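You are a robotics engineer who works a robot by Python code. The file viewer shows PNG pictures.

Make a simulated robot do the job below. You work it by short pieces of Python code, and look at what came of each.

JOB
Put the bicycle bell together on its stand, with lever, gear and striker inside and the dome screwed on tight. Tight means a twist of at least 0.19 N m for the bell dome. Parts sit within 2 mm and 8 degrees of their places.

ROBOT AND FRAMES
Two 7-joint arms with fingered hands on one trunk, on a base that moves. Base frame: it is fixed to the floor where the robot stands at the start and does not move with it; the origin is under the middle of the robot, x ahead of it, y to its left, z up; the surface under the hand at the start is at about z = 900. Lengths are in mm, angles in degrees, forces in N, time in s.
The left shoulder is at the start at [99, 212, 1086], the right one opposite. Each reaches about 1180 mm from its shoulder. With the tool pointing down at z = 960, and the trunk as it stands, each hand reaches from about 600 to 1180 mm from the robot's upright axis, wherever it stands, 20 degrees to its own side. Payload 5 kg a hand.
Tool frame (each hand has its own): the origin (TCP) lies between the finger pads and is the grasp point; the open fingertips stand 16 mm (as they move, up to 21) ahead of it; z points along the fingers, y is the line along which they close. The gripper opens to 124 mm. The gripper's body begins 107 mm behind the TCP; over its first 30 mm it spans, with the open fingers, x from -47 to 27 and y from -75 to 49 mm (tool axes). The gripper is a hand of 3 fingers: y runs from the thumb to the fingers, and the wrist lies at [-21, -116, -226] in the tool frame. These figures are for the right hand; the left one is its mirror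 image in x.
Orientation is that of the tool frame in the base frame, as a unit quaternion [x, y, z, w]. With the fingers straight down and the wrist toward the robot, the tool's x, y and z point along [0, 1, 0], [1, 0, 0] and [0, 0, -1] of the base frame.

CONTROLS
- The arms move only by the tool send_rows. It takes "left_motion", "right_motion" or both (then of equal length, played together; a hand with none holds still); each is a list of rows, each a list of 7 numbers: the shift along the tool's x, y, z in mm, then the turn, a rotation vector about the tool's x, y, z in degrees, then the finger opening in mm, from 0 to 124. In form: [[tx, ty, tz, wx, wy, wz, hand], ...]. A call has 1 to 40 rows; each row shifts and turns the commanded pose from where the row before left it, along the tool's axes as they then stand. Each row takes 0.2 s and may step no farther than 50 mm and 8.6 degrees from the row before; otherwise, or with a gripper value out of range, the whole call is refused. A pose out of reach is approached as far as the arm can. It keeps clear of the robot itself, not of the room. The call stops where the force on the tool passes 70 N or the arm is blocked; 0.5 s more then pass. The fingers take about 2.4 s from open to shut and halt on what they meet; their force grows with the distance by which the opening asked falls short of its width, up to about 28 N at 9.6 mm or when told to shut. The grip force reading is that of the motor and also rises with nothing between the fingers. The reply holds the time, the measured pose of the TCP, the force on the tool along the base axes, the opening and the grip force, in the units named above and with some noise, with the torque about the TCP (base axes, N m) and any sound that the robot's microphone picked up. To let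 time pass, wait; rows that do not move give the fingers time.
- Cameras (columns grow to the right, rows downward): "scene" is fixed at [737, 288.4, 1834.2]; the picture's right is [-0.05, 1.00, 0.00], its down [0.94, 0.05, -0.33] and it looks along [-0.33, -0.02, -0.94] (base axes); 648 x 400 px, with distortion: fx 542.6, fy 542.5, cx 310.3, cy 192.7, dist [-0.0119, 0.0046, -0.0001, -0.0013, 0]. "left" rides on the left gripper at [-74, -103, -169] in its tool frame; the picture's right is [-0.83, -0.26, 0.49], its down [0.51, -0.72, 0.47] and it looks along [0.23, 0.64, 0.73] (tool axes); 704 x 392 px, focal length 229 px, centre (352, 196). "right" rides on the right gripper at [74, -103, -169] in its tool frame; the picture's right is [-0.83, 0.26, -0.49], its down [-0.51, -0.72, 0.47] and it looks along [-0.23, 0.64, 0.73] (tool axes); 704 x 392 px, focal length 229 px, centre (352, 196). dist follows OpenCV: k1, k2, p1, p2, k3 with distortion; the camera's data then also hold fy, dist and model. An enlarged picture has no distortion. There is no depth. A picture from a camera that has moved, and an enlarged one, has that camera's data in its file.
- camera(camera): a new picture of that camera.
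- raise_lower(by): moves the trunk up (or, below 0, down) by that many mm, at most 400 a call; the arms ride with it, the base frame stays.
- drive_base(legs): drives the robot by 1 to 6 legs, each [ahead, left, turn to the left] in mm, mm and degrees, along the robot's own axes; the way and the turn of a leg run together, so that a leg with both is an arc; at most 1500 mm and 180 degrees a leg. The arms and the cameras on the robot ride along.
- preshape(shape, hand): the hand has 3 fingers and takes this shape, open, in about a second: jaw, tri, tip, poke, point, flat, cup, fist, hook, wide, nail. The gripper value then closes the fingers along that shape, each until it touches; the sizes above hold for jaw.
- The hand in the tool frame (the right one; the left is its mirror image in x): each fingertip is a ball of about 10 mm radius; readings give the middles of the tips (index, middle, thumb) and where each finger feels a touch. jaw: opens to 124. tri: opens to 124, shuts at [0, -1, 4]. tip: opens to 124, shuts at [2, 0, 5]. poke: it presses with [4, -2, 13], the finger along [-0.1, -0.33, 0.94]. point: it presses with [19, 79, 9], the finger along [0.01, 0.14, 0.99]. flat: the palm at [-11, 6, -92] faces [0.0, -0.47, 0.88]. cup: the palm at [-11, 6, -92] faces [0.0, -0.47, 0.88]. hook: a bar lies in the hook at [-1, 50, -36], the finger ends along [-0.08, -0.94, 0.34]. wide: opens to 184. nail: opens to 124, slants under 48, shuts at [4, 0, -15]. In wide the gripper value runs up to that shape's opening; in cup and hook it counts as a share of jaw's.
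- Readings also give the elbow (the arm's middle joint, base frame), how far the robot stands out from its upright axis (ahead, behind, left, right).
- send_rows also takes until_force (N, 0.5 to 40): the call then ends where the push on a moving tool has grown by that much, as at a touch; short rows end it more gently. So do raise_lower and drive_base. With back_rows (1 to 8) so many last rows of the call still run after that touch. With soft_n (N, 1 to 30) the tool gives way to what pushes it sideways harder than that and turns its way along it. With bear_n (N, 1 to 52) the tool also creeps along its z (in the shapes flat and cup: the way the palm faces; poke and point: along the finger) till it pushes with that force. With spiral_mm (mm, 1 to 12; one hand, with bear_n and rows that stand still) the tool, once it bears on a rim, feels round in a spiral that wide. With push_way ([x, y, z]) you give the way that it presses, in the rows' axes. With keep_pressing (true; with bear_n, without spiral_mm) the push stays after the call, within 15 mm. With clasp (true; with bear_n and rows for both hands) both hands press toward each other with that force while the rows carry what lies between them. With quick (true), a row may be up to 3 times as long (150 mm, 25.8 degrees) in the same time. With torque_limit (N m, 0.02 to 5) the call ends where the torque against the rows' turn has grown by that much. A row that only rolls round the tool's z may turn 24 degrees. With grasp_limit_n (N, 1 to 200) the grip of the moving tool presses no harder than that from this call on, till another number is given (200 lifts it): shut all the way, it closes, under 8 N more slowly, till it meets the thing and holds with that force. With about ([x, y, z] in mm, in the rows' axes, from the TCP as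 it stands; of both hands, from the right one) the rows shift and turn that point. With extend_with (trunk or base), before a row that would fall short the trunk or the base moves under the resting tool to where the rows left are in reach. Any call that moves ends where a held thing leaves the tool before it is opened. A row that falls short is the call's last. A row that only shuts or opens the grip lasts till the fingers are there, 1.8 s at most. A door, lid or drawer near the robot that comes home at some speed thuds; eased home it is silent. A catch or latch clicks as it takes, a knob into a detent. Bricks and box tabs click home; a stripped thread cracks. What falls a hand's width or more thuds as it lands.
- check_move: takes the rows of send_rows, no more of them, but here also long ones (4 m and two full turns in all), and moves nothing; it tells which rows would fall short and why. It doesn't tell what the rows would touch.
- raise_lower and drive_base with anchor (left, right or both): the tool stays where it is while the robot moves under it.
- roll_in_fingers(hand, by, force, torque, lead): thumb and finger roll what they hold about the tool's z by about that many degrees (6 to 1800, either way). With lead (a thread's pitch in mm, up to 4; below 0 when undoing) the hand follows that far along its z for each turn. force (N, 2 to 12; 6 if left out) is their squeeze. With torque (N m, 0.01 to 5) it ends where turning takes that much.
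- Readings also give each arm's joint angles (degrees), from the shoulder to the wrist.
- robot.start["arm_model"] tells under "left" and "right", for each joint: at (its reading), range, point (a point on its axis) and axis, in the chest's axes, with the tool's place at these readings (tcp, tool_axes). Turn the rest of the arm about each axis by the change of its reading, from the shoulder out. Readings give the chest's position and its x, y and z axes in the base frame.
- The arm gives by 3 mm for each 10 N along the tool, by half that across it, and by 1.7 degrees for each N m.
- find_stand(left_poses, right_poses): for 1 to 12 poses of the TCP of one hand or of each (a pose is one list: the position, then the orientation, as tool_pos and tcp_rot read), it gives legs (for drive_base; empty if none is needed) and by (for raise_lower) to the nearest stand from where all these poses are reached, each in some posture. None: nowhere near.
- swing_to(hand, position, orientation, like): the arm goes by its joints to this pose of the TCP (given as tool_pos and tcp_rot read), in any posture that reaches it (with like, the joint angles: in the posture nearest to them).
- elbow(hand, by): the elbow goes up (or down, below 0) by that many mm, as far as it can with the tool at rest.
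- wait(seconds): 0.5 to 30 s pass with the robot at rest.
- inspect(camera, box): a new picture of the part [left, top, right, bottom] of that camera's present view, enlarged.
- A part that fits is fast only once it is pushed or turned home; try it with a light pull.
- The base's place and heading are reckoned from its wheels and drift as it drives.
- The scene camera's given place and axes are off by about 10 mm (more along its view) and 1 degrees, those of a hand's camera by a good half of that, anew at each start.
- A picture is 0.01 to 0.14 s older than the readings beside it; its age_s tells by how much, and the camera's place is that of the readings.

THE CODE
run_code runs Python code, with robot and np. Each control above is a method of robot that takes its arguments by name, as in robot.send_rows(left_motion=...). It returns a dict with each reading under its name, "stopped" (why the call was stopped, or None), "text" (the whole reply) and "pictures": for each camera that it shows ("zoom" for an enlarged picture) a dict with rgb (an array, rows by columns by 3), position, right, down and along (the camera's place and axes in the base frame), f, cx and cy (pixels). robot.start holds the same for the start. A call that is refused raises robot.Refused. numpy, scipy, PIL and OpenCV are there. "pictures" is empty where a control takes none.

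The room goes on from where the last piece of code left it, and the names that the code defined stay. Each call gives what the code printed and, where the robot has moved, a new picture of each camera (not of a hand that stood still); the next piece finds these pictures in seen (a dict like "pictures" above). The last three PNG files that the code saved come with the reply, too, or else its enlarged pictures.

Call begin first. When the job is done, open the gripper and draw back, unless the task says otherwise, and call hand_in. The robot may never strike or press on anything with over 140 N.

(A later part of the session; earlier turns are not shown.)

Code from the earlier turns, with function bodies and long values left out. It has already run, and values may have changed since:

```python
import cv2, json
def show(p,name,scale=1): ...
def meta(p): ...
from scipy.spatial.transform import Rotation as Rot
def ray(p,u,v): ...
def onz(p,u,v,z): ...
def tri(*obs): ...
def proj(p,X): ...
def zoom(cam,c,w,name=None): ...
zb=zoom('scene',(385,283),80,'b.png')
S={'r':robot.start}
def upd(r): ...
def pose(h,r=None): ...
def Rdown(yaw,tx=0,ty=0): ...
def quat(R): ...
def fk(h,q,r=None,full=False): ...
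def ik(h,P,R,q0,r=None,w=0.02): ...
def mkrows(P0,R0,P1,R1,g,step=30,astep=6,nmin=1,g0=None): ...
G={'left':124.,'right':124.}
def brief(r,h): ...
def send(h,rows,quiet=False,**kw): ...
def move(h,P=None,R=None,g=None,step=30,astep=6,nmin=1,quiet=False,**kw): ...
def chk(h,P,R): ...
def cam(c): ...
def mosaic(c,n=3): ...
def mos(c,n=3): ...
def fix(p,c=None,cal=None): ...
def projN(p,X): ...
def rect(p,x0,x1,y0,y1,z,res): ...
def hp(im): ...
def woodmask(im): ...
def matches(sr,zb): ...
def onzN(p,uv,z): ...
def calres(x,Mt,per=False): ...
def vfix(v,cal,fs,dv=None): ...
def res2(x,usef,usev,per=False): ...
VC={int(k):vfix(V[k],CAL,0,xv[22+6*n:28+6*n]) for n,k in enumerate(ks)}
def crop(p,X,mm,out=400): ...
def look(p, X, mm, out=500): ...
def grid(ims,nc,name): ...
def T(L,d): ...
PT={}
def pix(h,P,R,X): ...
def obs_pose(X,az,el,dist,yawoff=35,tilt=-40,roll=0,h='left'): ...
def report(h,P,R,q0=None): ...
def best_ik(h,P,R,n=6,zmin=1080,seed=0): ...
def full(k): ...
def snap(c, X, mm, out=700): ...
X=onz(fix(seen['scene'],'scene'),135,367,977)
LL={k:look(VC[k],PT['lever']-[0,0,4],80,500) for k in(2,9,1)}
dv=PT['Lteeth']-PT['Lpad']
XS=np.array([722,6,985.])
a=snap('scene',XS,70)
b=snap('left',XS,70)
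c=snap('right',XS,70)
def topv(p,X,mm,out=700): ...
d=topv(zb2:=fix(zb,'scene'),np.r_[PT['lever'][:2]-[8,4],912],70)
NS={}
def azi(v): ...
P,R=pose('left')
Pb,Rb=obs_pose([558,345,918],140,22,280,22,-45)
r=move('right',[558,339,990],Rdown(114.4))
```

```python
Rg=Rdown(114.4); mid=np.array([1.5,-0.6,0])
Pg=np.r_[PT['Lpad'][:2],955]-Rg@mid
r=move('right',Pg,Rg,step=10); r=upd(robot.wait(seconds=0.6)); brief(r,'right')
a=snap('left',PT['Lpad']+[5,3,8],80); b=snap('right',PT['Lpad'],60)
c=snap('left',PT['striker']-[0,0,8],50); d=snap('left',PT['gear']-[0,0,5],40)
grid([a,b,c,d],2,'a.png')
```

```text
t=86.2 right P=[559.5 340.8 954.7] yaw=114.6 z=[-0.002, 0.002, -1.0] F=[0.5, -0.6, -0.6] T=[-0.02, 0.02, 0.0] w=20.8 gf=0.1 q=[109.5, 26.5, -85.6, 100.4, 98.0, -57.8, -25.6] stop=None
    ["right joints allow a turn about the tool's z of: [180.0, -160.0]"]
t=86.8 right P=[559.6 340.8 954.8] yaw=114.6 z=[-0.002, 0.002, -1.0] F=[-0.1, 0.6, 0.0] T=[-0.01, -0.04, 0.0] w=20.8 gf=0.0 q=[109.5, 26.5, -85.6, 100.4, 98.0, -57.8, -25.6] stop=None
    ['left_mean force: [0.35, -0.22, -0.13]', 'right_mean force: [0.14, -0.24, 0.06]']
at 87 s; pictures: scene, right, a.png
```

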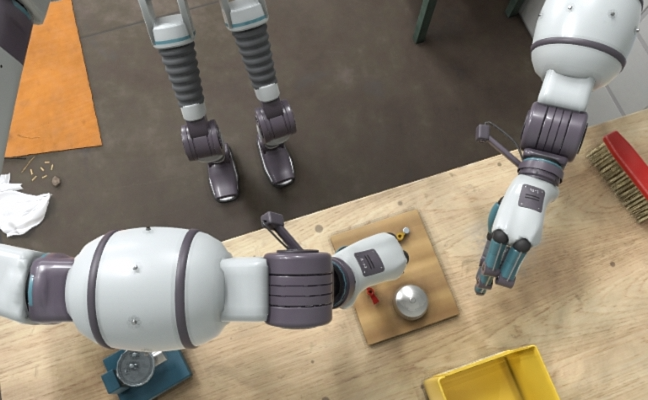

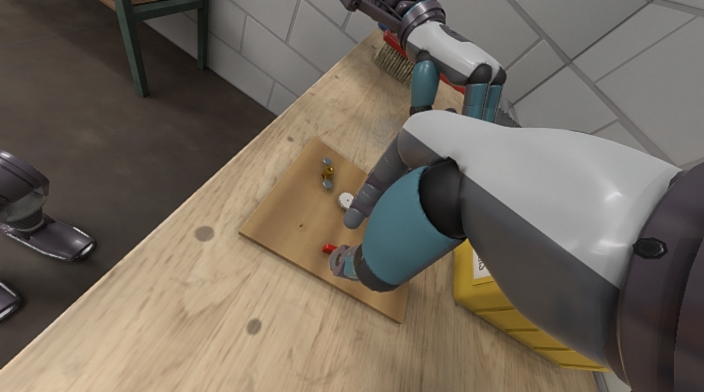

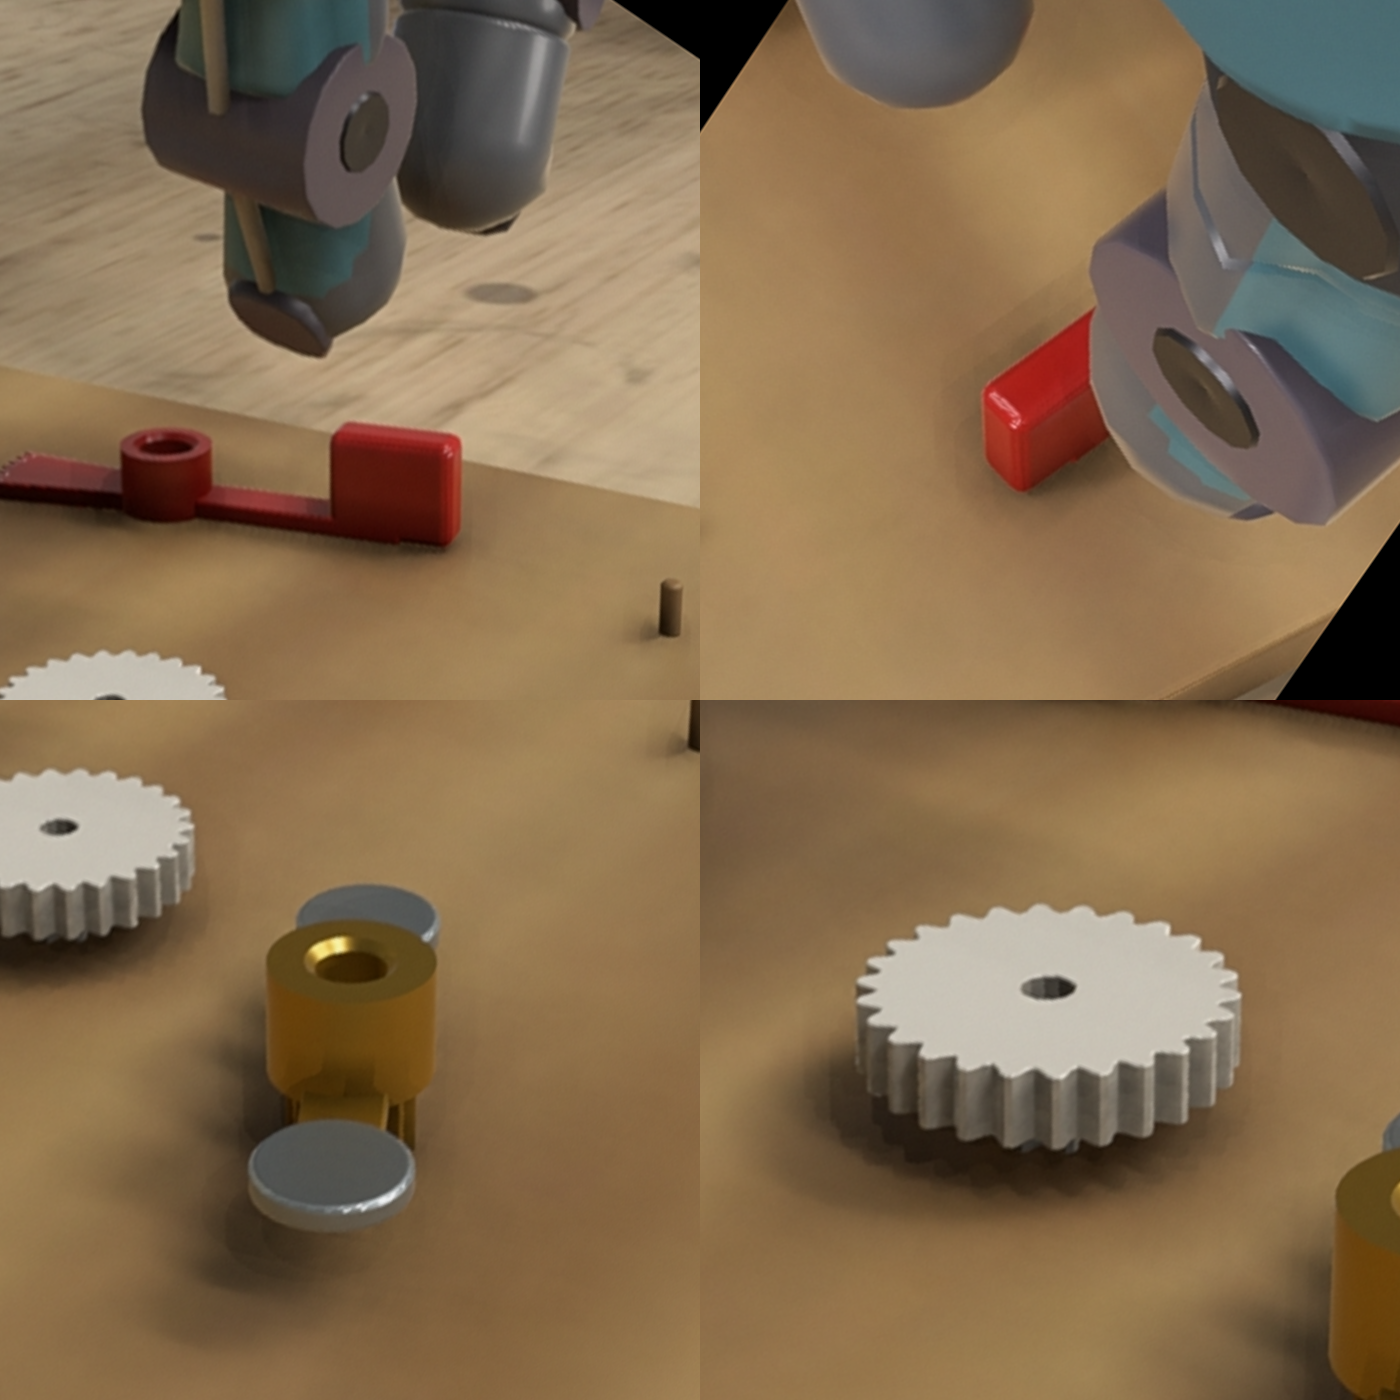

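```python
e=onz(b,310,398,922.7); u=np.array([np.cos(np.radians(32.4)),np.sin(np.radians(32.4)),0]); padc=e+7.0*u; print(padc,PT['Lpad'])
tgt=(padc+PT['Lpad'])/2
Pg=np.r_[tgt[:2],932]-Rg@mid; print(Pg)
r=move('right',Pg,Rg,step=6); r=upd(robot.wait(seconds=0.5)); brief(r,'right')
r=send('right',[[0,0,0.7,0,0,0,22]]*16,until_force=2.5); r=upd(robot.wait(seconds=0.5)); brief(r,'right')
a=snap('left',PT['Lpad']+[5,3,0],70); b=snap('right',PT['Lpad'],60)
grid([a,b],2,'a.png')
```

```text
[559.78 338.85 922.7 ] [557.84 339.28 922.88]
[559.93 340.23 932.  ]
t=88.0 right P=[559.8 340.3 932.7] yaw=114.0 z=[0.006, -0.007, -1.0] F=[-0.4, 0.3, 0.7] T=[0.01, 0.01, 0.03] w=20.8 gf=0.0 q=[108.1, 26.5, -86.5, 100.4, 95.9, -56.9, -25.2] stop=None
    ["right joints allow a turn about the tool's z of: [180.0, -160.0]"]
t=88.5 right P=[559.7 340.3 932.7] yaw=114.0 z=[0.006, -0.007, -1.0] F=[0.3, 0.2, 0.4] T=[0.0, -0.02, 0.01] w=20.8 gf=0.2 q=[108.1, 26.5, -86.5, 100.4, 95.9, -56.9, -25.2] stop=None
    ['left_mean force: [0.27, 0.27, -0.01]', 'right_mean force: [-0.21, 0.02, 0.12]']
t=91.8 right P=[559.9 339.8 927.1] yaw=114.0 z=[0.006, -0.007, -1.0] F=[0.7, -1.9, 2.6] T=[0.03, 0.04, 0.04] w=20.8 gf=0.1 q=[107.6, 26.5, -86.5, 100.3, 95.5, -56.7, -25.4] stop=stopped in row 14 (right hand): the force on the tool changed by as much as was asked; the commanded pose now lies on the row's line, as far along as the tool got
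    ['right_touch: [[6.6, 23.0, 16.8], -, -]', "right joints allow a turn about the tool's z of: [180.0, -160.0]", "stopped in row 14 (right hand): the force on the tool changed by as much as was asked; the commanded pose now lies on the row's line, as far along as the tool got"]
t=92.3 right P=[559.6 340.  926.9] yaw=114.0 z=[0.006, -0.007, -1.0] F=[0.3, -0.4, 2.1] T=[-0.02, 0.02, 0.05] w=21.5 gf=0.0 q=[107.6, 26.5, -86.5, 100.3, 95.5, -56.7, -25.4] stop=None
    ['left_mean force: [-0.04, 0.05, 0.03]', 'right_mean force: [-0.07, -0.61, 1.79]', 'right_touch: [[5.7, 23.4, 17.2], -, -]']
at 92 s; pictures: scene, right, a.png
```

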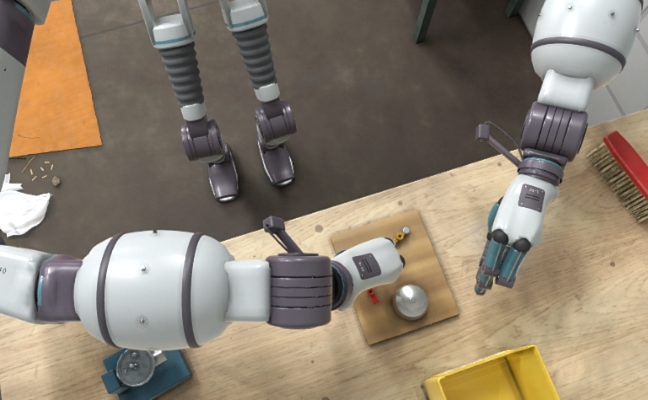

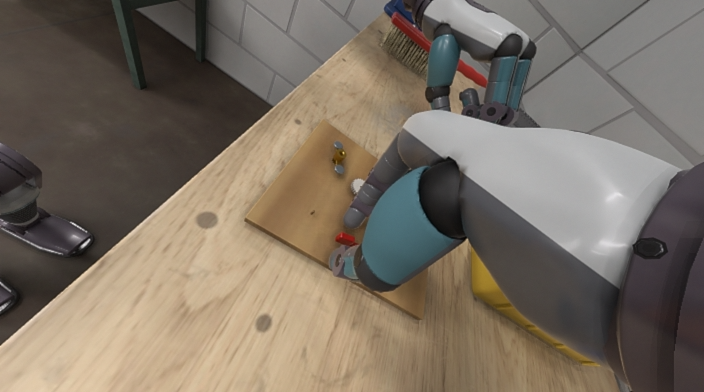

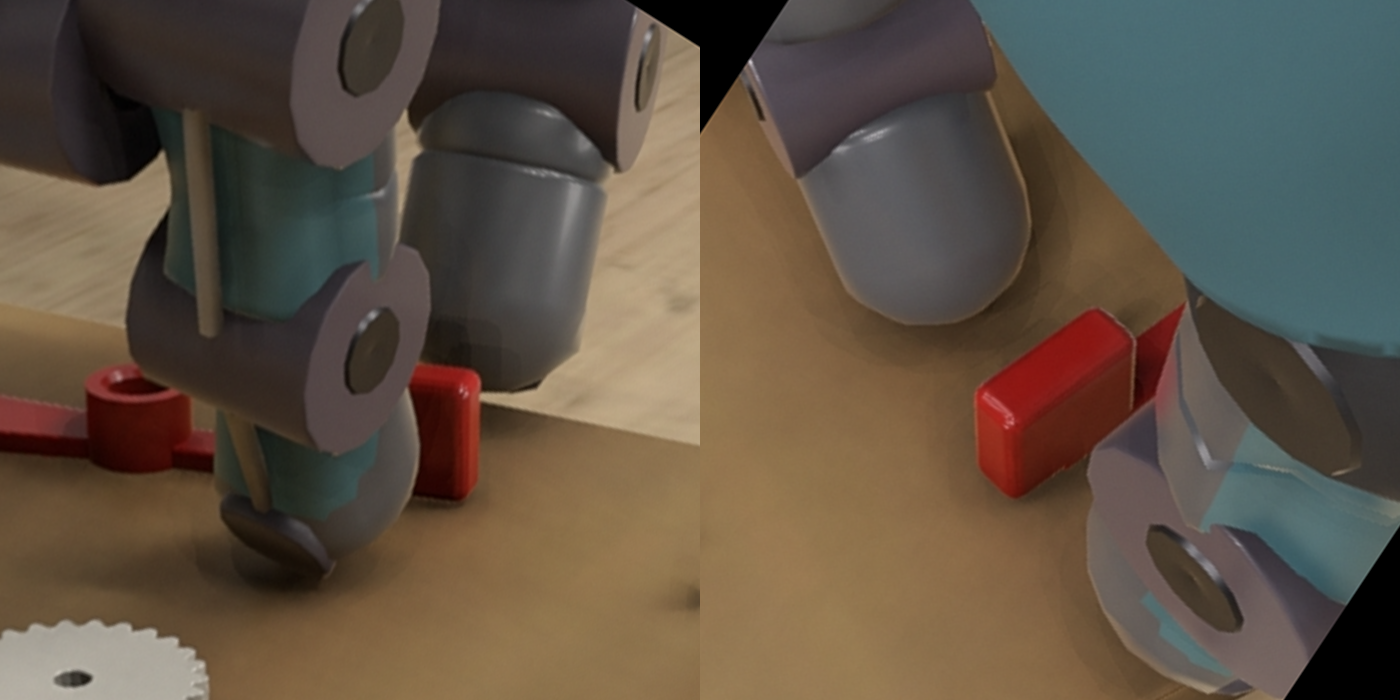

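```python
r=send('right',[[0,0,-0.9,0,0,0,22]],quiet=True)
r=send('right',[[0,0,0,0,0,0,g] for g in(18,15,12,9,6,3,0,0,0)],grasp_limit_n=12); r=upd(robot.wait(seconds=0.6)); brief(r,'right'); print(r['right_fingertips'])
a=snap('left',PT['Lpad']+[5,3,0],70); b=snap('right',PT['Lpad'],60)
grid([a,b],2,'a.png')
```

```text
t=94.1 right P=[559.6 339.9 927. ] yaw=114.0 z=[0.006, -0.007, -1.0] F=[-0.4, -0.1, -0.3] T=[0.03, 0.01, 0.02] w=13.8 gf=11.9 q=[107.6, 26.5, -86.6, 100.3, 95.4, -56.8, -25.3] stop=stopped in row 3 (right hand): the held thing left the tool; the commanded pose is now the measured one
    ['left_mean force: [-0.03, -0.2, -0.02]', 'right_mean force: [0.21, -0.05, 0.02]', 'right_touch: [[1.5, 3.5, 4.2], -, [2.2, -3.4, 4.1]]', "right joints allow a turn about the tool's z of: [180.0, -160.0]", 'stopped in row 3 (right hand): the held thing left the tool; the commanded pose is now the measured one']
t=94.7 right P=[559.6 339.9 927.2] yaw=114.0 z=[0.006, -0.007, -1.0] F=[1.0, -0.3, 1.0] T=[-0.04, -0.02, -0.01] w=11.1 gf=2.1 q=[107.6, 26.5, -86.5, 100.3, 95.4, -56.8, -25.3] stop=None
    ['left_mean force: [0.2, 0.63, -0.05]', 'right_mean force: [-0.05, 0.11, 0.27]', 'right_touch: [[2.2, 3.7, 4.2], -, [2.0, -2.6, 4.6]]']
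[[3.3, 12.2, 4.7], [-13.4, -4.4, -68.1], [0.4, -12.0, 2.3]]
at 95 s; pictures: scene, right, a.png
```

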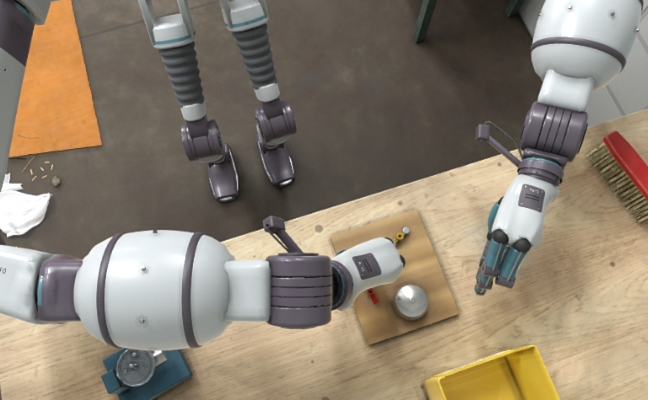

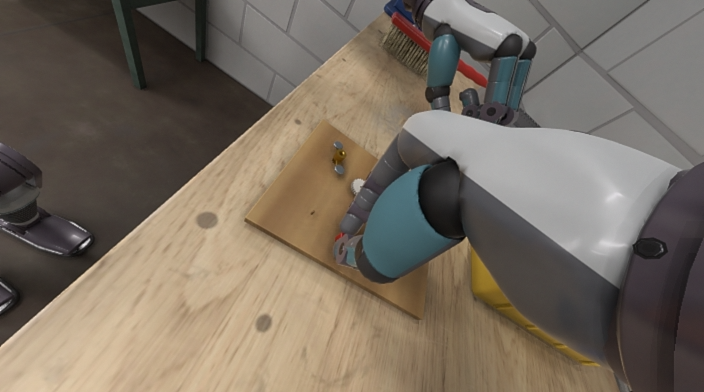

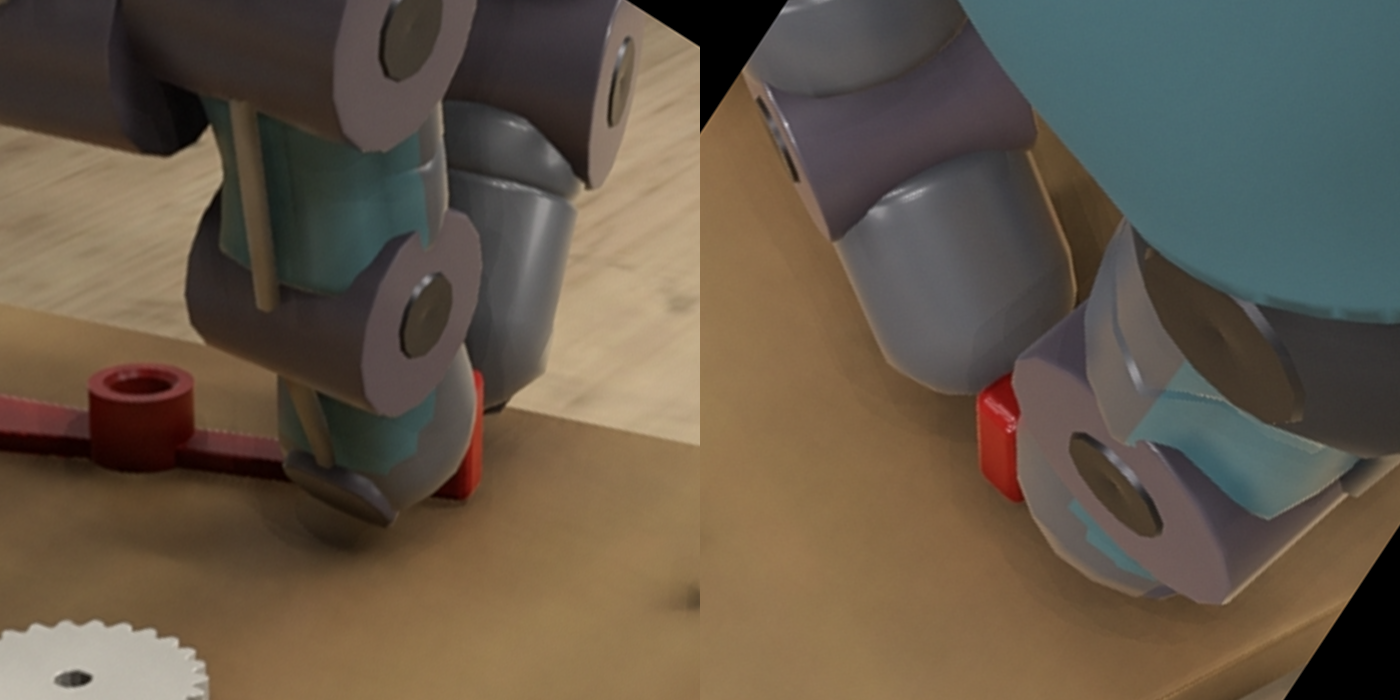

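```python
r=send('right',[[0,0,0,0,0,0,0]]*3,grasp_limit_n=10); r=upd(robot.wait(seconds=0.6)); brief(r,'right'); print(r['right_fingertips'])
a=snap('left',PT['Lpad']+[12,7,0],70); b=snap('right',PT['Lpad'],60)
Pgrasp=pose('right')
r=send('right',[[0,0,-1.5,0,0,0,0]]*10); r=upd(robot.wait(seconds=0.6)); brief(r,'right'); print(r['right_fingertips'])
c=snap('left',PT['Lpad']+[12,7,10],70); d=snap('right',PT['Lpad']+[0,0,15],60)
grid([a,b,c,d],2,'a.png')
```

```text
t=95.7 right P=[559.7 339.9 926.9] yaw=114.0 z=[0.006, -0.007, -1.0] F=[-0.4, 0.0, -0.6] T=[0.0, -0.02, -0.01] w=8.1 gf=10.3 q=[107.6, 26.5, -86.5, 100.3, 95.4, -56.7, -25.3] stop=None
    ['left_mean force: [0.35, 0.21, -0.15]', 'right_mean force: [-0.06, 0.12, 0.16]', 'right_touch: [[1.6, 2.7, 4.2], -, [2.3, -3.1, 3.7]]', "right joints allow a turn about the tool's z of: [180.0, -160.0]"]
t=96.3 right P=[559.7 339.9 927.1] yaw=114.0 z=[0.006, -0.007, -1.0] F=[-0.3, -0.4, -0.8] T=[0.04, -0.03, 0.02] w=7.9 gf=9.8 q=[107.6, 26.5, -86.5, 100.3, 95.4, -56.8, -25.3] stop=None
    ['left_mean force: [0.08, -0.06, 0.12]', 'right_mean force: [0.33, -0.19, 0.13]', 'right_touch: [[1.2, 2.9, 4.3], -, [2.1, -2.6, 3.7]]']
[[3.5, 10.1, 3.4], [-12.1, -3.7, -71.0], [0.2, -10.5, 3.0]]
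t=98.7 right P=[558.3 341.1 942.1] yaw=114.0 z=[0.006, -0.007, -1.0] F=[0.0, 0.6, 0.6] T=[0.01, 0.01, -0.01] w=7.8 gf=9.7 q=[108.4, 26.4, -85.7, 100.6, 96.0, -57.7, -24.8] stop=None
    ['right_touch: [[2.3, 3.3, 5.4], -, [1.9, -3.4, 5.3]]', "right joints allow a turn about the tool's z of: [180.0, -160.0]"]
t=99.3 right P=[558.4 341.1 942.1] yaw=114.0 z=[0.006, -0.007, -1.0] F=[-0.6, 0.8, -0.1] T=[-0.02, 0.02, 0.07] w=7.3 gf=10.2 q=[108.4, 26.4, -85.7, 100.6, 96.0, -57.7, -24.8] stop=None
    ['left_mean force: [-0.12, 0.42, 0.26]', 'right_mean force: [-0.02, -0.4, -0.08]', 'right_touch: [[1.8, 4.1, 4.9], -, [2.6, -1.9, 5.4]]']
[[2.9, 10.0, 3.9], [-12.1, -3.7, -71.0], [0.4, -10.0, 1.7]]
at 99 s; pictures: scene, right, a.png
```

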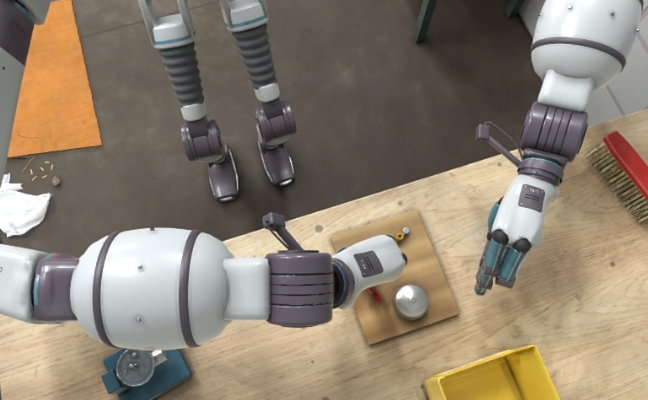

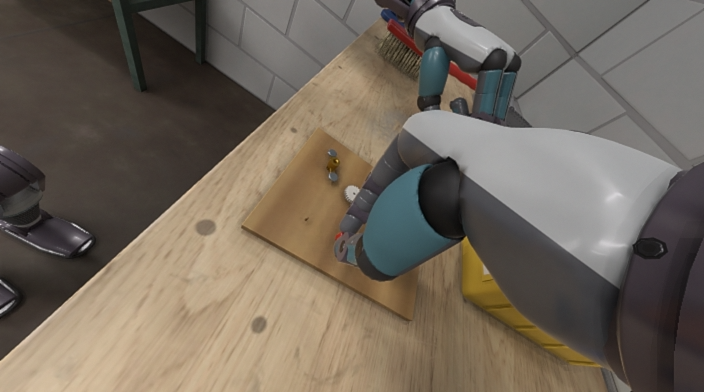

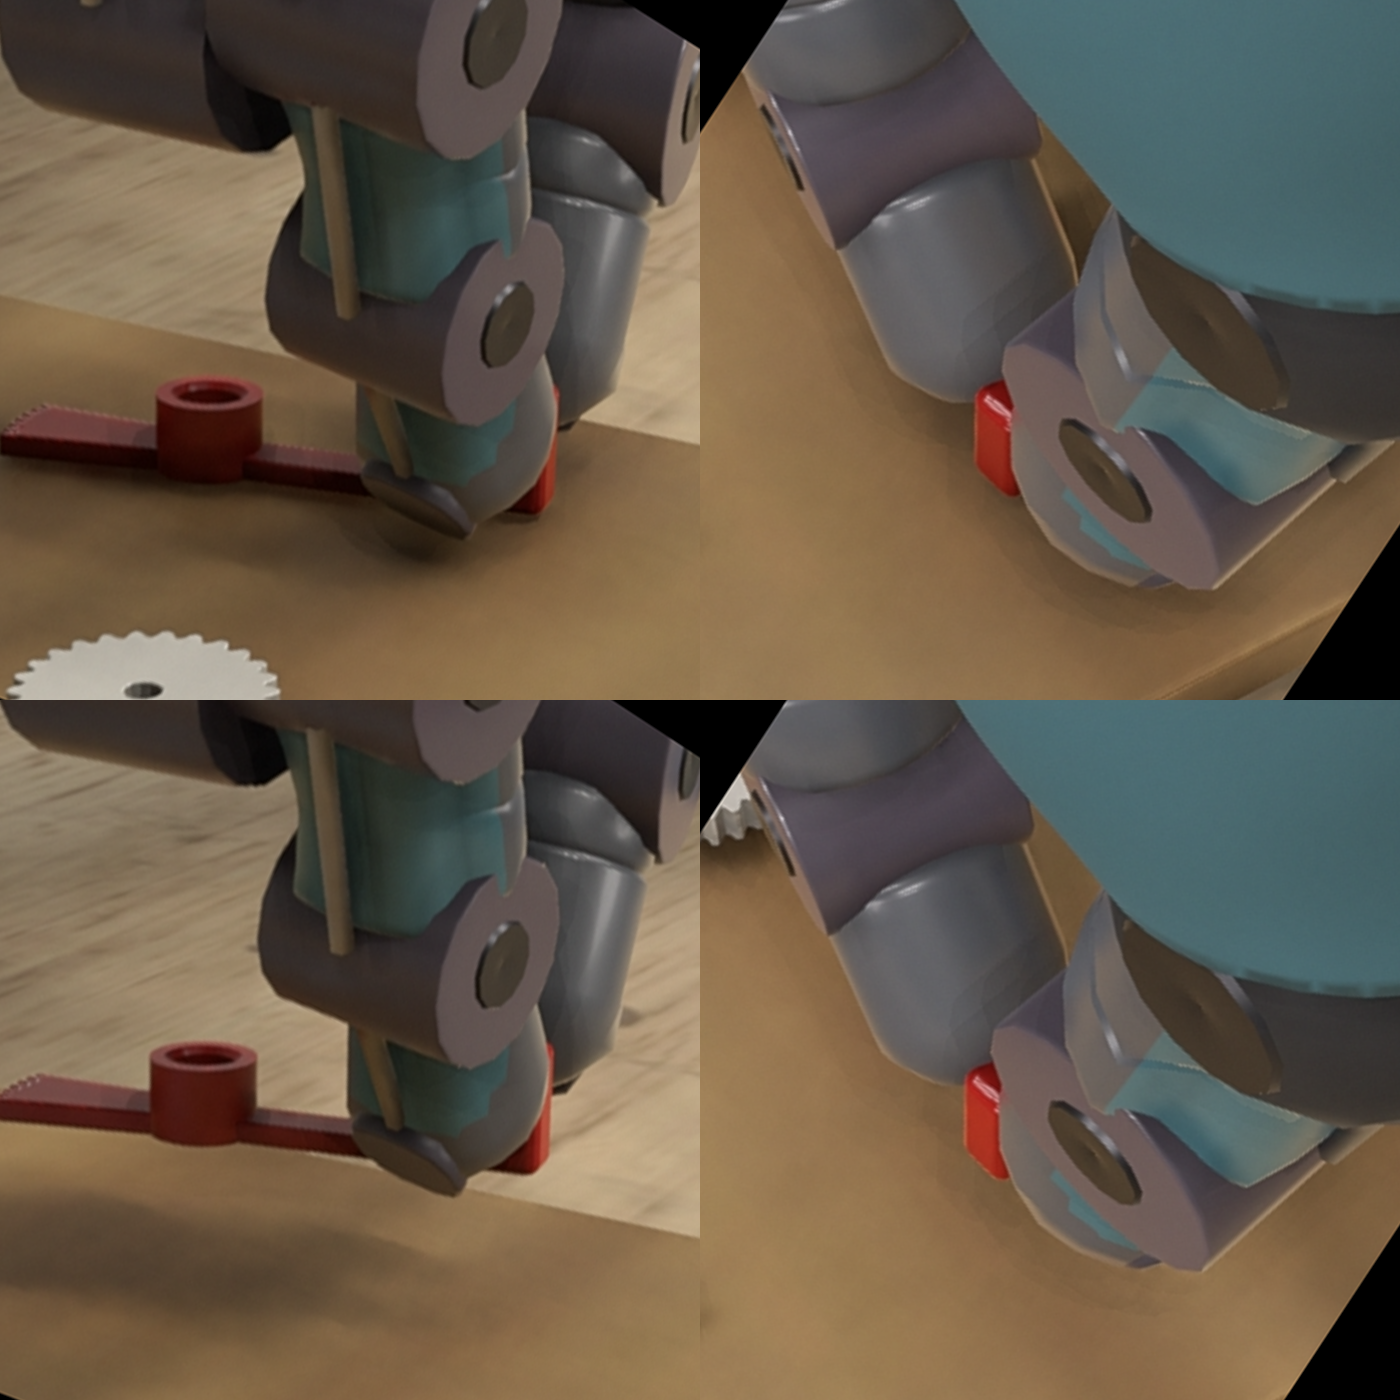

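```python
Pq,Rq=Pgrasp
hubT=Rq.T@(np.array([582.6,354.6,918.3])-Pq); print(hubT)
P,R=pose('right'); move('right',[P[0],P[1],1050],R,step=15,quiet=True)
Rp=Rdown(61.6); Pp=np.r_[NS['lpin'][:2],983.3+8.5+22]-Rp@hubT; print(Pp)
move('right',np.r_[Pp[:2],1050],Rp,step=20,astep=4)
P,R=pose('left'); move('left',P+[0,0,110],R,quiet=True)
XL=np.array([706,4,988.])
P1,R1=obs_pose(XL,100,14,230,15,-40); print(P1,chk('left',P1+[0,0,100],R1))
r=move('left',[640,260,1090],Rdown(-35,-40),quiet=True)
r=move('left',P1+[0,0,80],R1); print(r['left_elbow'],fk('left',r['left_joint angles'],full=True)[2][5])
```

```text
[-26.88   4.18   8.82]
[ 680.16   12.91 1022.62]
t=105.5 right P=[ 679.6   14.6 1049.1] yaw=62.0 z=[0.004, 0.001, -1.0] F=[-0.3, 0.1, 0.2] T=[-0.01, 0.0, -0.01] w=7.3 gf=10.0 q=[115.2, 68.0, -82.1, 121.7, 84.3, -59.1, 13.2] stop=None
    ['right_touch: [[1.4, 4.1, 5.7], -, [2.1, -1.7, 5.4]]', "right joints allow a turn about the tool's z of: [150.0, -190.0]"]
[813.82  85.26 980.61] every row is in reach
left fingertips at the last pose, as now bent (base frame): [[817.0, 71.0, 1087.0], [808.0, 128.0, 1121.0], [810.0, 95.0, 1067.0]]
t=112.5 left P=[ 812.7   85.9 1059.8] yaw=-65.3 z=[0.268, -0.582, -0.767] F=[-0.2, 0.0, 1.0] T=[-0.01, 0.0, 0.02] w=7.3 gf=0.1 q=[128.9, 22.0, -116.5, 81.3, 22.8, 30.0, 72.6] stop=None
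    ['right_touch: [[3.1, 4.2, 5.5], -, [2.6, -2.3, 5.3]]', "left joints allow a turn about the tool's z of: [360.0, -200.0]"]
[371.8, 514.5, 1299.7] [ 735.15  305.85 1158.36]
at 113 s; pictures: scene, right, left
```

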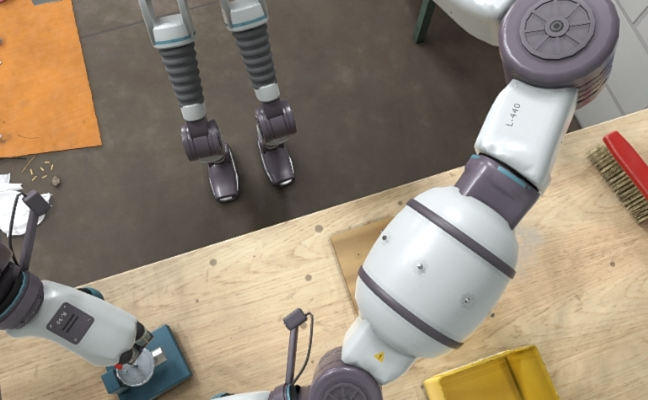

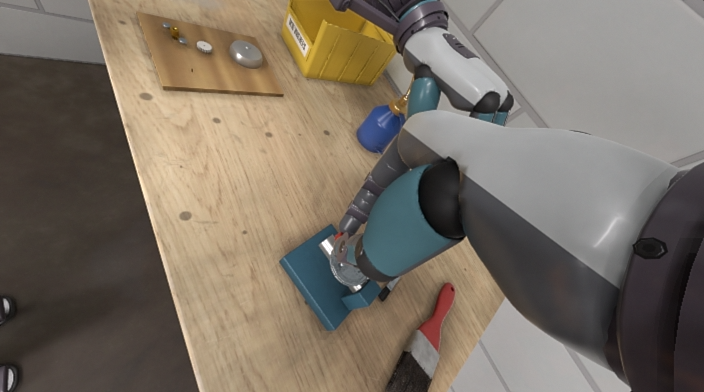

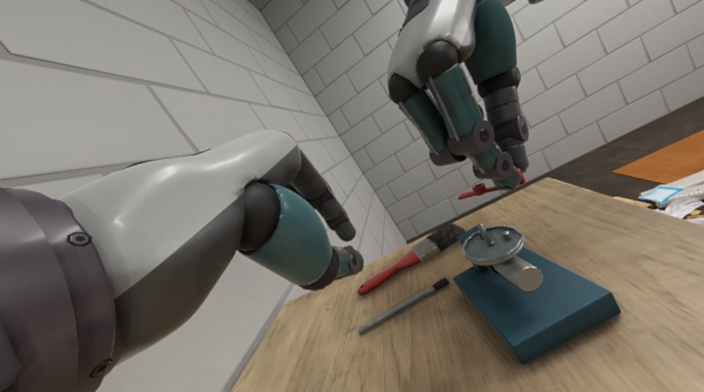

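```python
def circ(c,r,n=(0,0,1),k=72):
    n=np.array(n,float); n/=np.linalg.norm(n); u=np.cross(n,[1,0,0.]); u/=np.linalg.norm(u); v=np.cross(n,u); t=np.linspace(0,2*np.pi,k)
    return np.array(c)+r*(np.outer(np.cos(t),u)+np.outer(np.sin(t),v))
def draw(p,curves,col=(0,255,0)):
    im=np.ascontiguousarray(p['rgb'].copy())
    for c in curves:
        uv,_=projN(p,c)
        if len(np.shape(c))==1: cv2.drawMarker(im,tuple(int(x) for x in uv),col,cv2.MARKER_CROSS,12,1)
        else: cv2.polylines(im,[((uv-.5)*16).astype(np.int32)],False,col,1,cv2.LINE_AA,4)
    q=dict(p); q['rgb']=im; return q
Pp=np.r_[NS['lpin'][:2],1004+8.5]-Rp@hubT
r=move('right',Pp,Rp,step=6); r=upd(robot.wait(seconds=0.6))
a=snap('left',[708,3,996],70); s1=snap('scene',[708,3,996],70)
r=move('left',P1,R1,step=12); r=upd(robot.wait(seconds=0.8)); brief(r,'right')
b=snap('left',[708,3,996],70); c=snap('right',[700,3,990],70)
P,R=pose('right'); hb=P+R@hubT; print(hb)
grid([draw(x,[NS['lpin'],NS['post'],NS['gpin'],hb]) for x in(a,b,s1,c)],2,'a.png')
```

```text
t=114.0 right P=[ 679.7   12.3 1020.8] yaw=61.5 z=[0.001, -0.002, -1.0] F=[-0.7, 1.3, 0.3] T=[-0.01, 0.01, 0.0] w=7.9 gf=9.5 q=[114.7, 68.5, -84.1, 122.2, 82.1, -57.0, 14.0] stop=None
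    ['right_touch: [[3.5, 3.7, 4.1], -, [1.9, -1.9, 5.1]]', "right joints allow a turn about the tool's z of: [160.0, -190.0]"]
t=117.2 left P=[815.   85.8 982.4] yaw=-64.8 z=[0.272, -0.581, -0.767] F=[-0.2, 0.1, 1.2] T=[-0.01, 0.0, 0.02] w=7.3 gf=0.1 q=[121.4, 21.7, -114.7, 79.1, 21.4, 29.3, 67.7] stop=None
    ['right_touch: [[2.4, 3.5, 5.5], -, [3.2, -1.6, 5.1]]', "left joints allow a turn about the tool's z of: [360.0, -200.0]"]
t=118.0 right P=[ 679.7   12.  1021.3] yaw=61.5 z=[0.001, -0.002, -1.0] F=[0.1, -0.4, 0.4] T=[-0.01, 0.01, 0.0] w=6.2 gf=9.7 q=[114.7, 68.6, -84.1, 122.2, 82.1, -57.0, 14.0] stop=None
    ['left_mean force: [0.14, -0.04, -0.06]', 'right_mean force: [0.12, -0.21, -0.11]', 'right_touch: [[3.5, 3.1, 5.1], -, [2.2, -2.1, 4.5]]']
[ 705.33    2.83 1012.53]
at 118 s; pictures: scene, right, left, a.png
```

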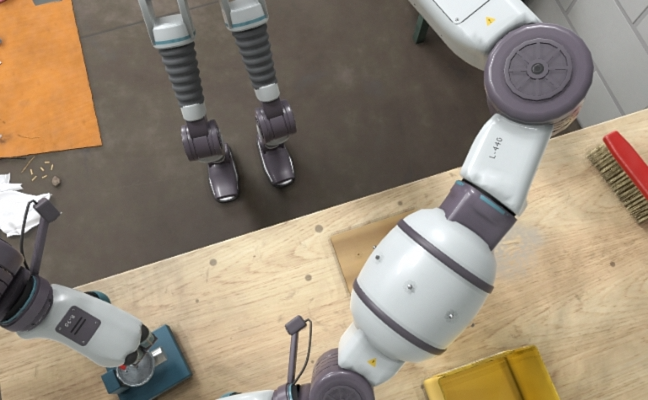

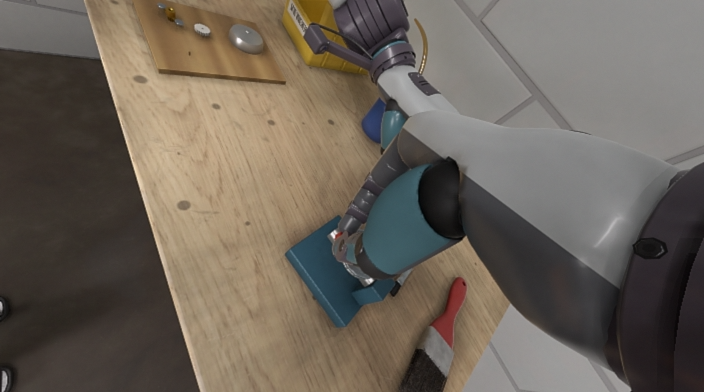

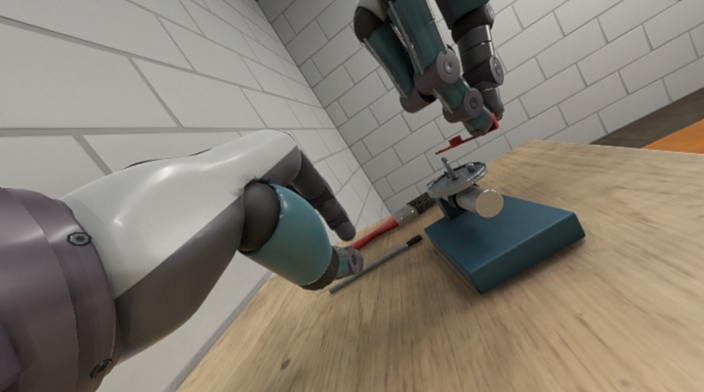

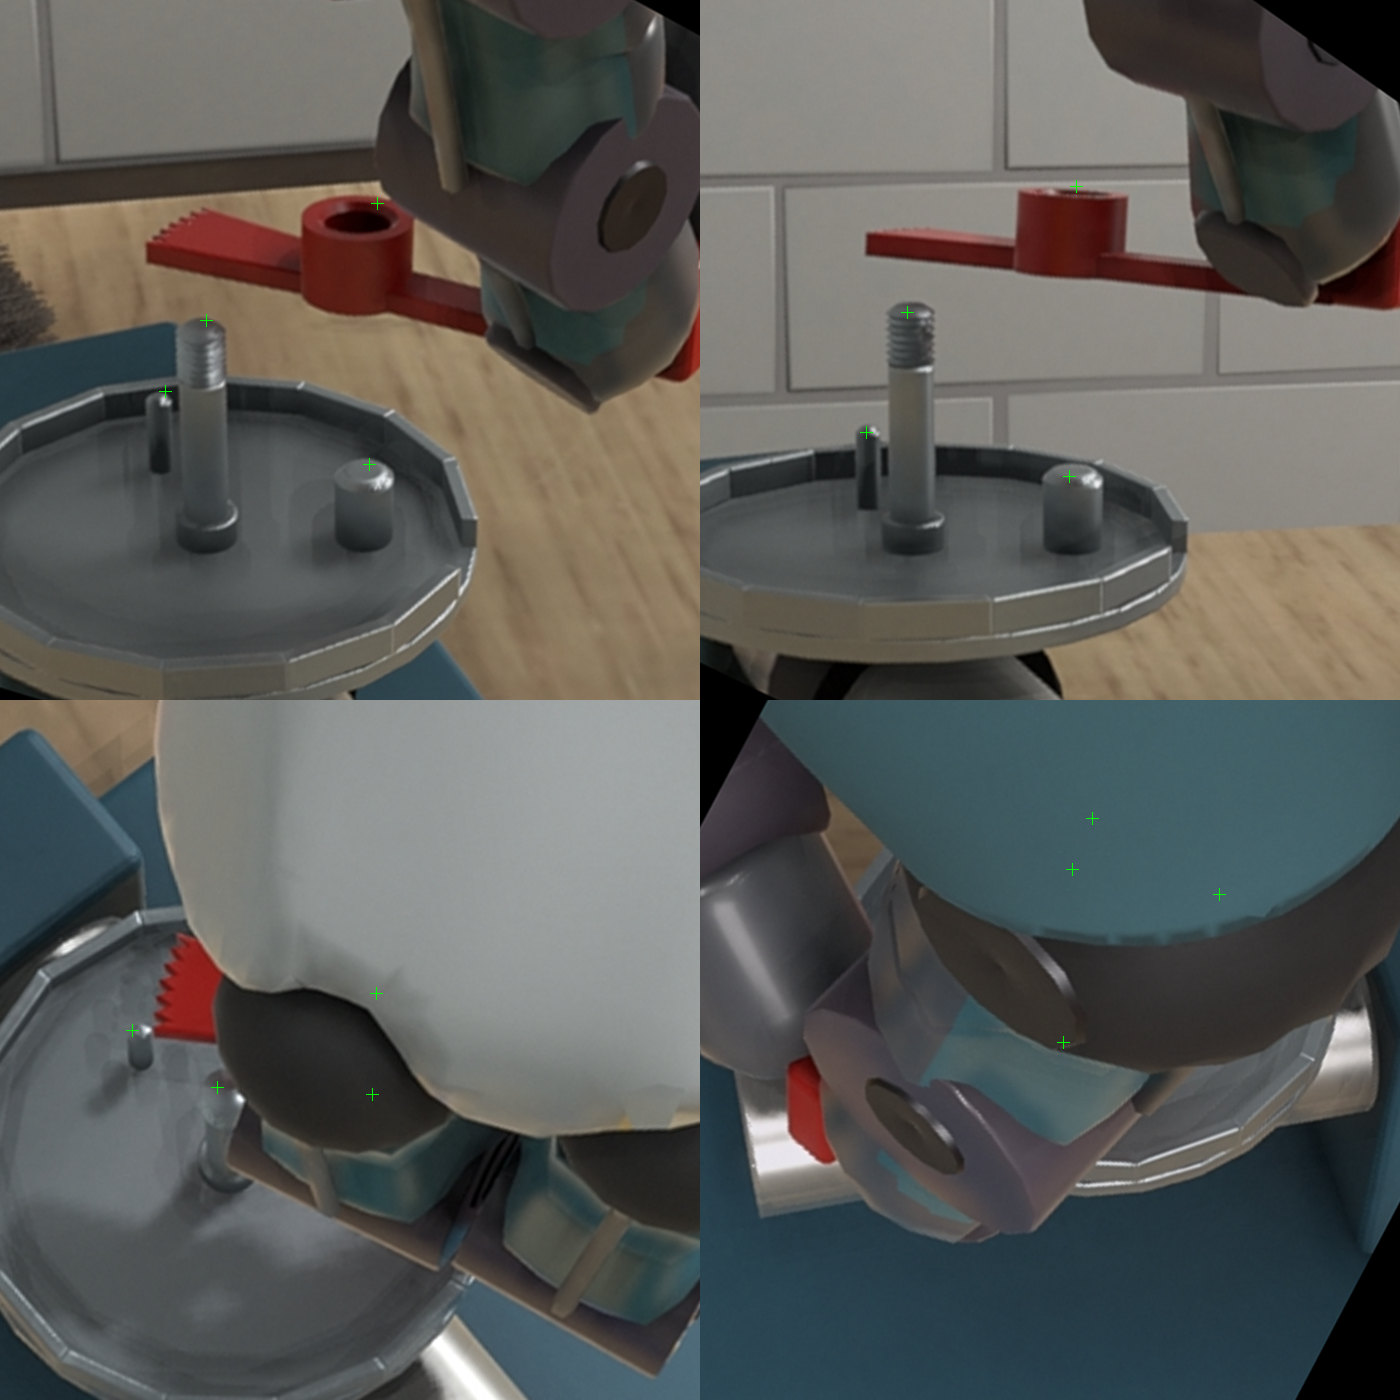

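```python
def anchor(p,pts):
    # shift the camera so that known points fall on their clicked pixels
    sh=[]
    for X,uv in pts:
        o,d=ray(p,*uv); v=X-o; sh.append(v-d*(v@d))
    q=dict(p); q['position']=p['position']+np.mean(sh,0); q['shift']=np.mean(sh,0); q['spread']=np.std(sh,0); return q
A=anchor(a,[(NS['lpin'],(363,472)),(NS['post'],(202,325)),(NS['gpin'],(159,398))])
B=anchor(b,[(NS['lpin'],(373,470)),(NS['post'],(211,305)),(NS['gpin'],(168,427))])
C=anchor(s1,[(NS['gpin'],(139,330))])
for x in(A,B,C): print(x['shift'],x['spread'])
print('hub',tri((A,358,215),(B,373,191)))
print('near',tri((A,147,243),(B,167,234),(C,156,334)),tri((B,167,234),(C,156,334)))
print('far',tri((A,207,209),(C,180,236)))
b2=snap('left',[708,3,996],70); r=upd(robot.wait(seconds=2)); brief(r,'right'); b3=snap('left',[708,3,996],70)
grid([b,b2,b3],3,'a.png')
```

```text
[-0.55 -0.47  0.54] [0.1  0.09 0.1 ]
[ 0.24  0.22 -0.62] [0.1  0.03 0.07]
[ 0.68 -0.02  0.  ] [0. 0. 0.]
hub (array([ 706.53,    1.63, 1011.26]), [0.29, 0.29])
near (array([ 727.68,    2.77, 1006.5 ]), [0.32, 0.55, 0.28]) (array([ 727.54,    2.74, 1006.34]), [0.4, 0.4])
far (array([ 724.49,   -7.34, 1005.79]), [0.17, 0.17])
t=120.0 right P=[ 679.7   12.  1021.3] yaw=61.5 z=[0.001, -0.002, -1.0] F=[-0.2, -0.3, -0.3] T=[0.02, 0.03, 0.02] w=6.2 gf=10.1 q=[114.7, 68.6, -84.1, 122.2, 82.1, -57.0, 14.0] stop=None
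    ['left_mean force: [0.05, -0.1, -0.14]', 'right_mean force: [-0.28, -0.08, -0.05]', 'right_touch: [[2.7, 3.6, 5.4], -, [2.0, -3.3, 5.1]]']
at 120 s; pictures: scene
```

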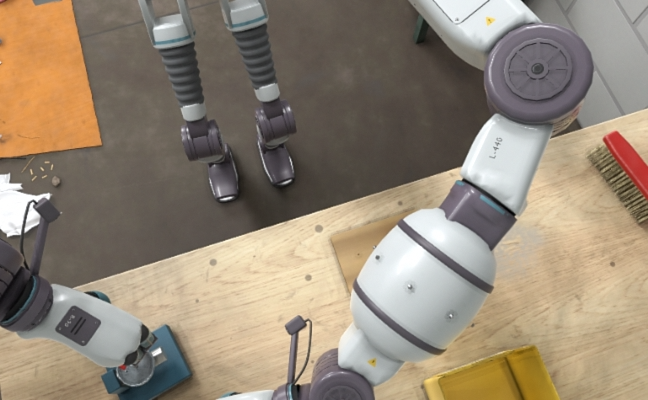

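```python
def rot_to_z(n):
    n=np.array(n,float); n/=np.linalg.norm(n); ax=np.cross(n,[0,0,1.]); return Rot.from_rotvec(ax/max(np.linalg.norm(ax),1e-9)*np.arccos(n[2])).as_matrix()
def Rz(a): return Rot.from_euler('z',a,degrees=True).as_matrix()
def nudge(d=(0,0,0),dR=None,about=None,h='right',step=1.5,astep=1.5,settle=0.6,**kw):
    P,R=pose(h); dR=np.eye(3) if dR is None else dR; c=P if about is None else np.array(about,float)
    r=move(h,c+dR@(P-c)+np.array(d,float),dR@R,step=step,astep=astep,quiet=True,**kw)
    if settle: r=upd(robot.wait(seconds=settle))
    P2,R2=pose(h); print('moved',(P2+R2@R.T@(c-P))-c,'turn',np.degrees(Rot.from_matrix(R2@R.T).as_rotvec()),'P',P2,'F',r.get(h+'_mean force'),'w',r[h+'_grip_width'],'gf',r[h+'_grip_force'],r.get(h+'_touch'))
    return r
r=nudge((0,0,0),Rz(-3)@rot_to_z([-0.053,-0.038,1]),about=[705.6,3.8,1004])
b=snap('left',[708,3,996],60); s1=snap('scene',[715,3,996],60)
grid([b,s1],2,'a.png')
```

```text
moved [ 0.21 -0.44  0.85] turn [-1.82  3.06 -3.34] P [ 681.4   13.6 1023.2] F [0.04, 0.2, 0.19] w 3.2 gf 10.0 [[2.8, 3.3, 6.4], None, [1.3, -2.2, 5.3]]
at 122 s; pictures: scene, right, a.png
```

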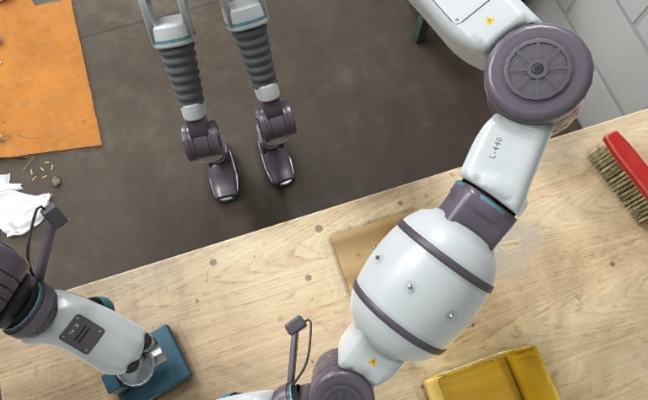

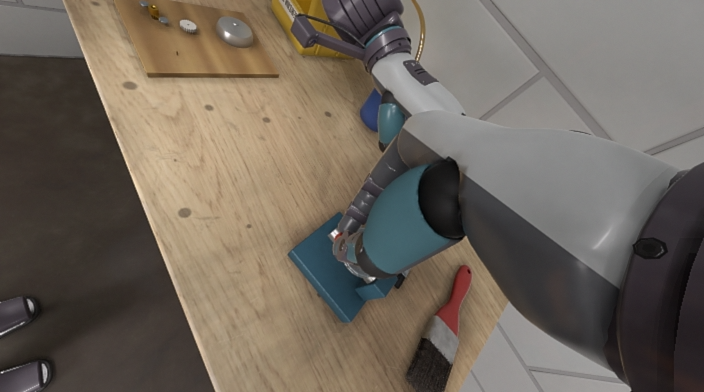

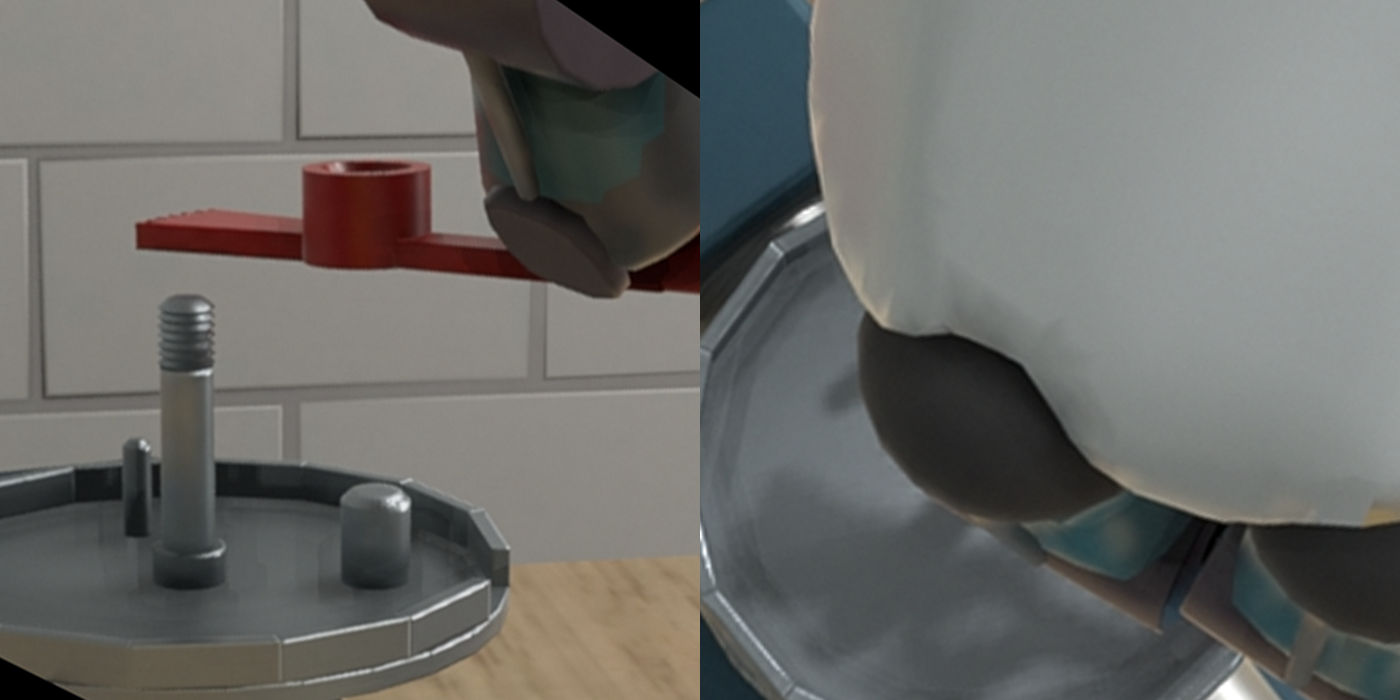

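```python
r=nudge((-0.7,-0.1,-19),step=2.5)
b=snap('left',[708,3,988],50); s1=snap('scene',[715,3,986],60)
grid([b,s1],2,'a.png')
```

```text
moved [  0.5  -0.4 -20.8] turn [0. 0. 0.] P [ 681.9   13.2 1002.4] F [-0.02, -0.33, -0.19] w 3.2 gf 10.2 [[2.4, 4.4, 6.0], None, [1.6, -1.5, 6.1]]
at 124 s; pictures: scene, right, a.png
```

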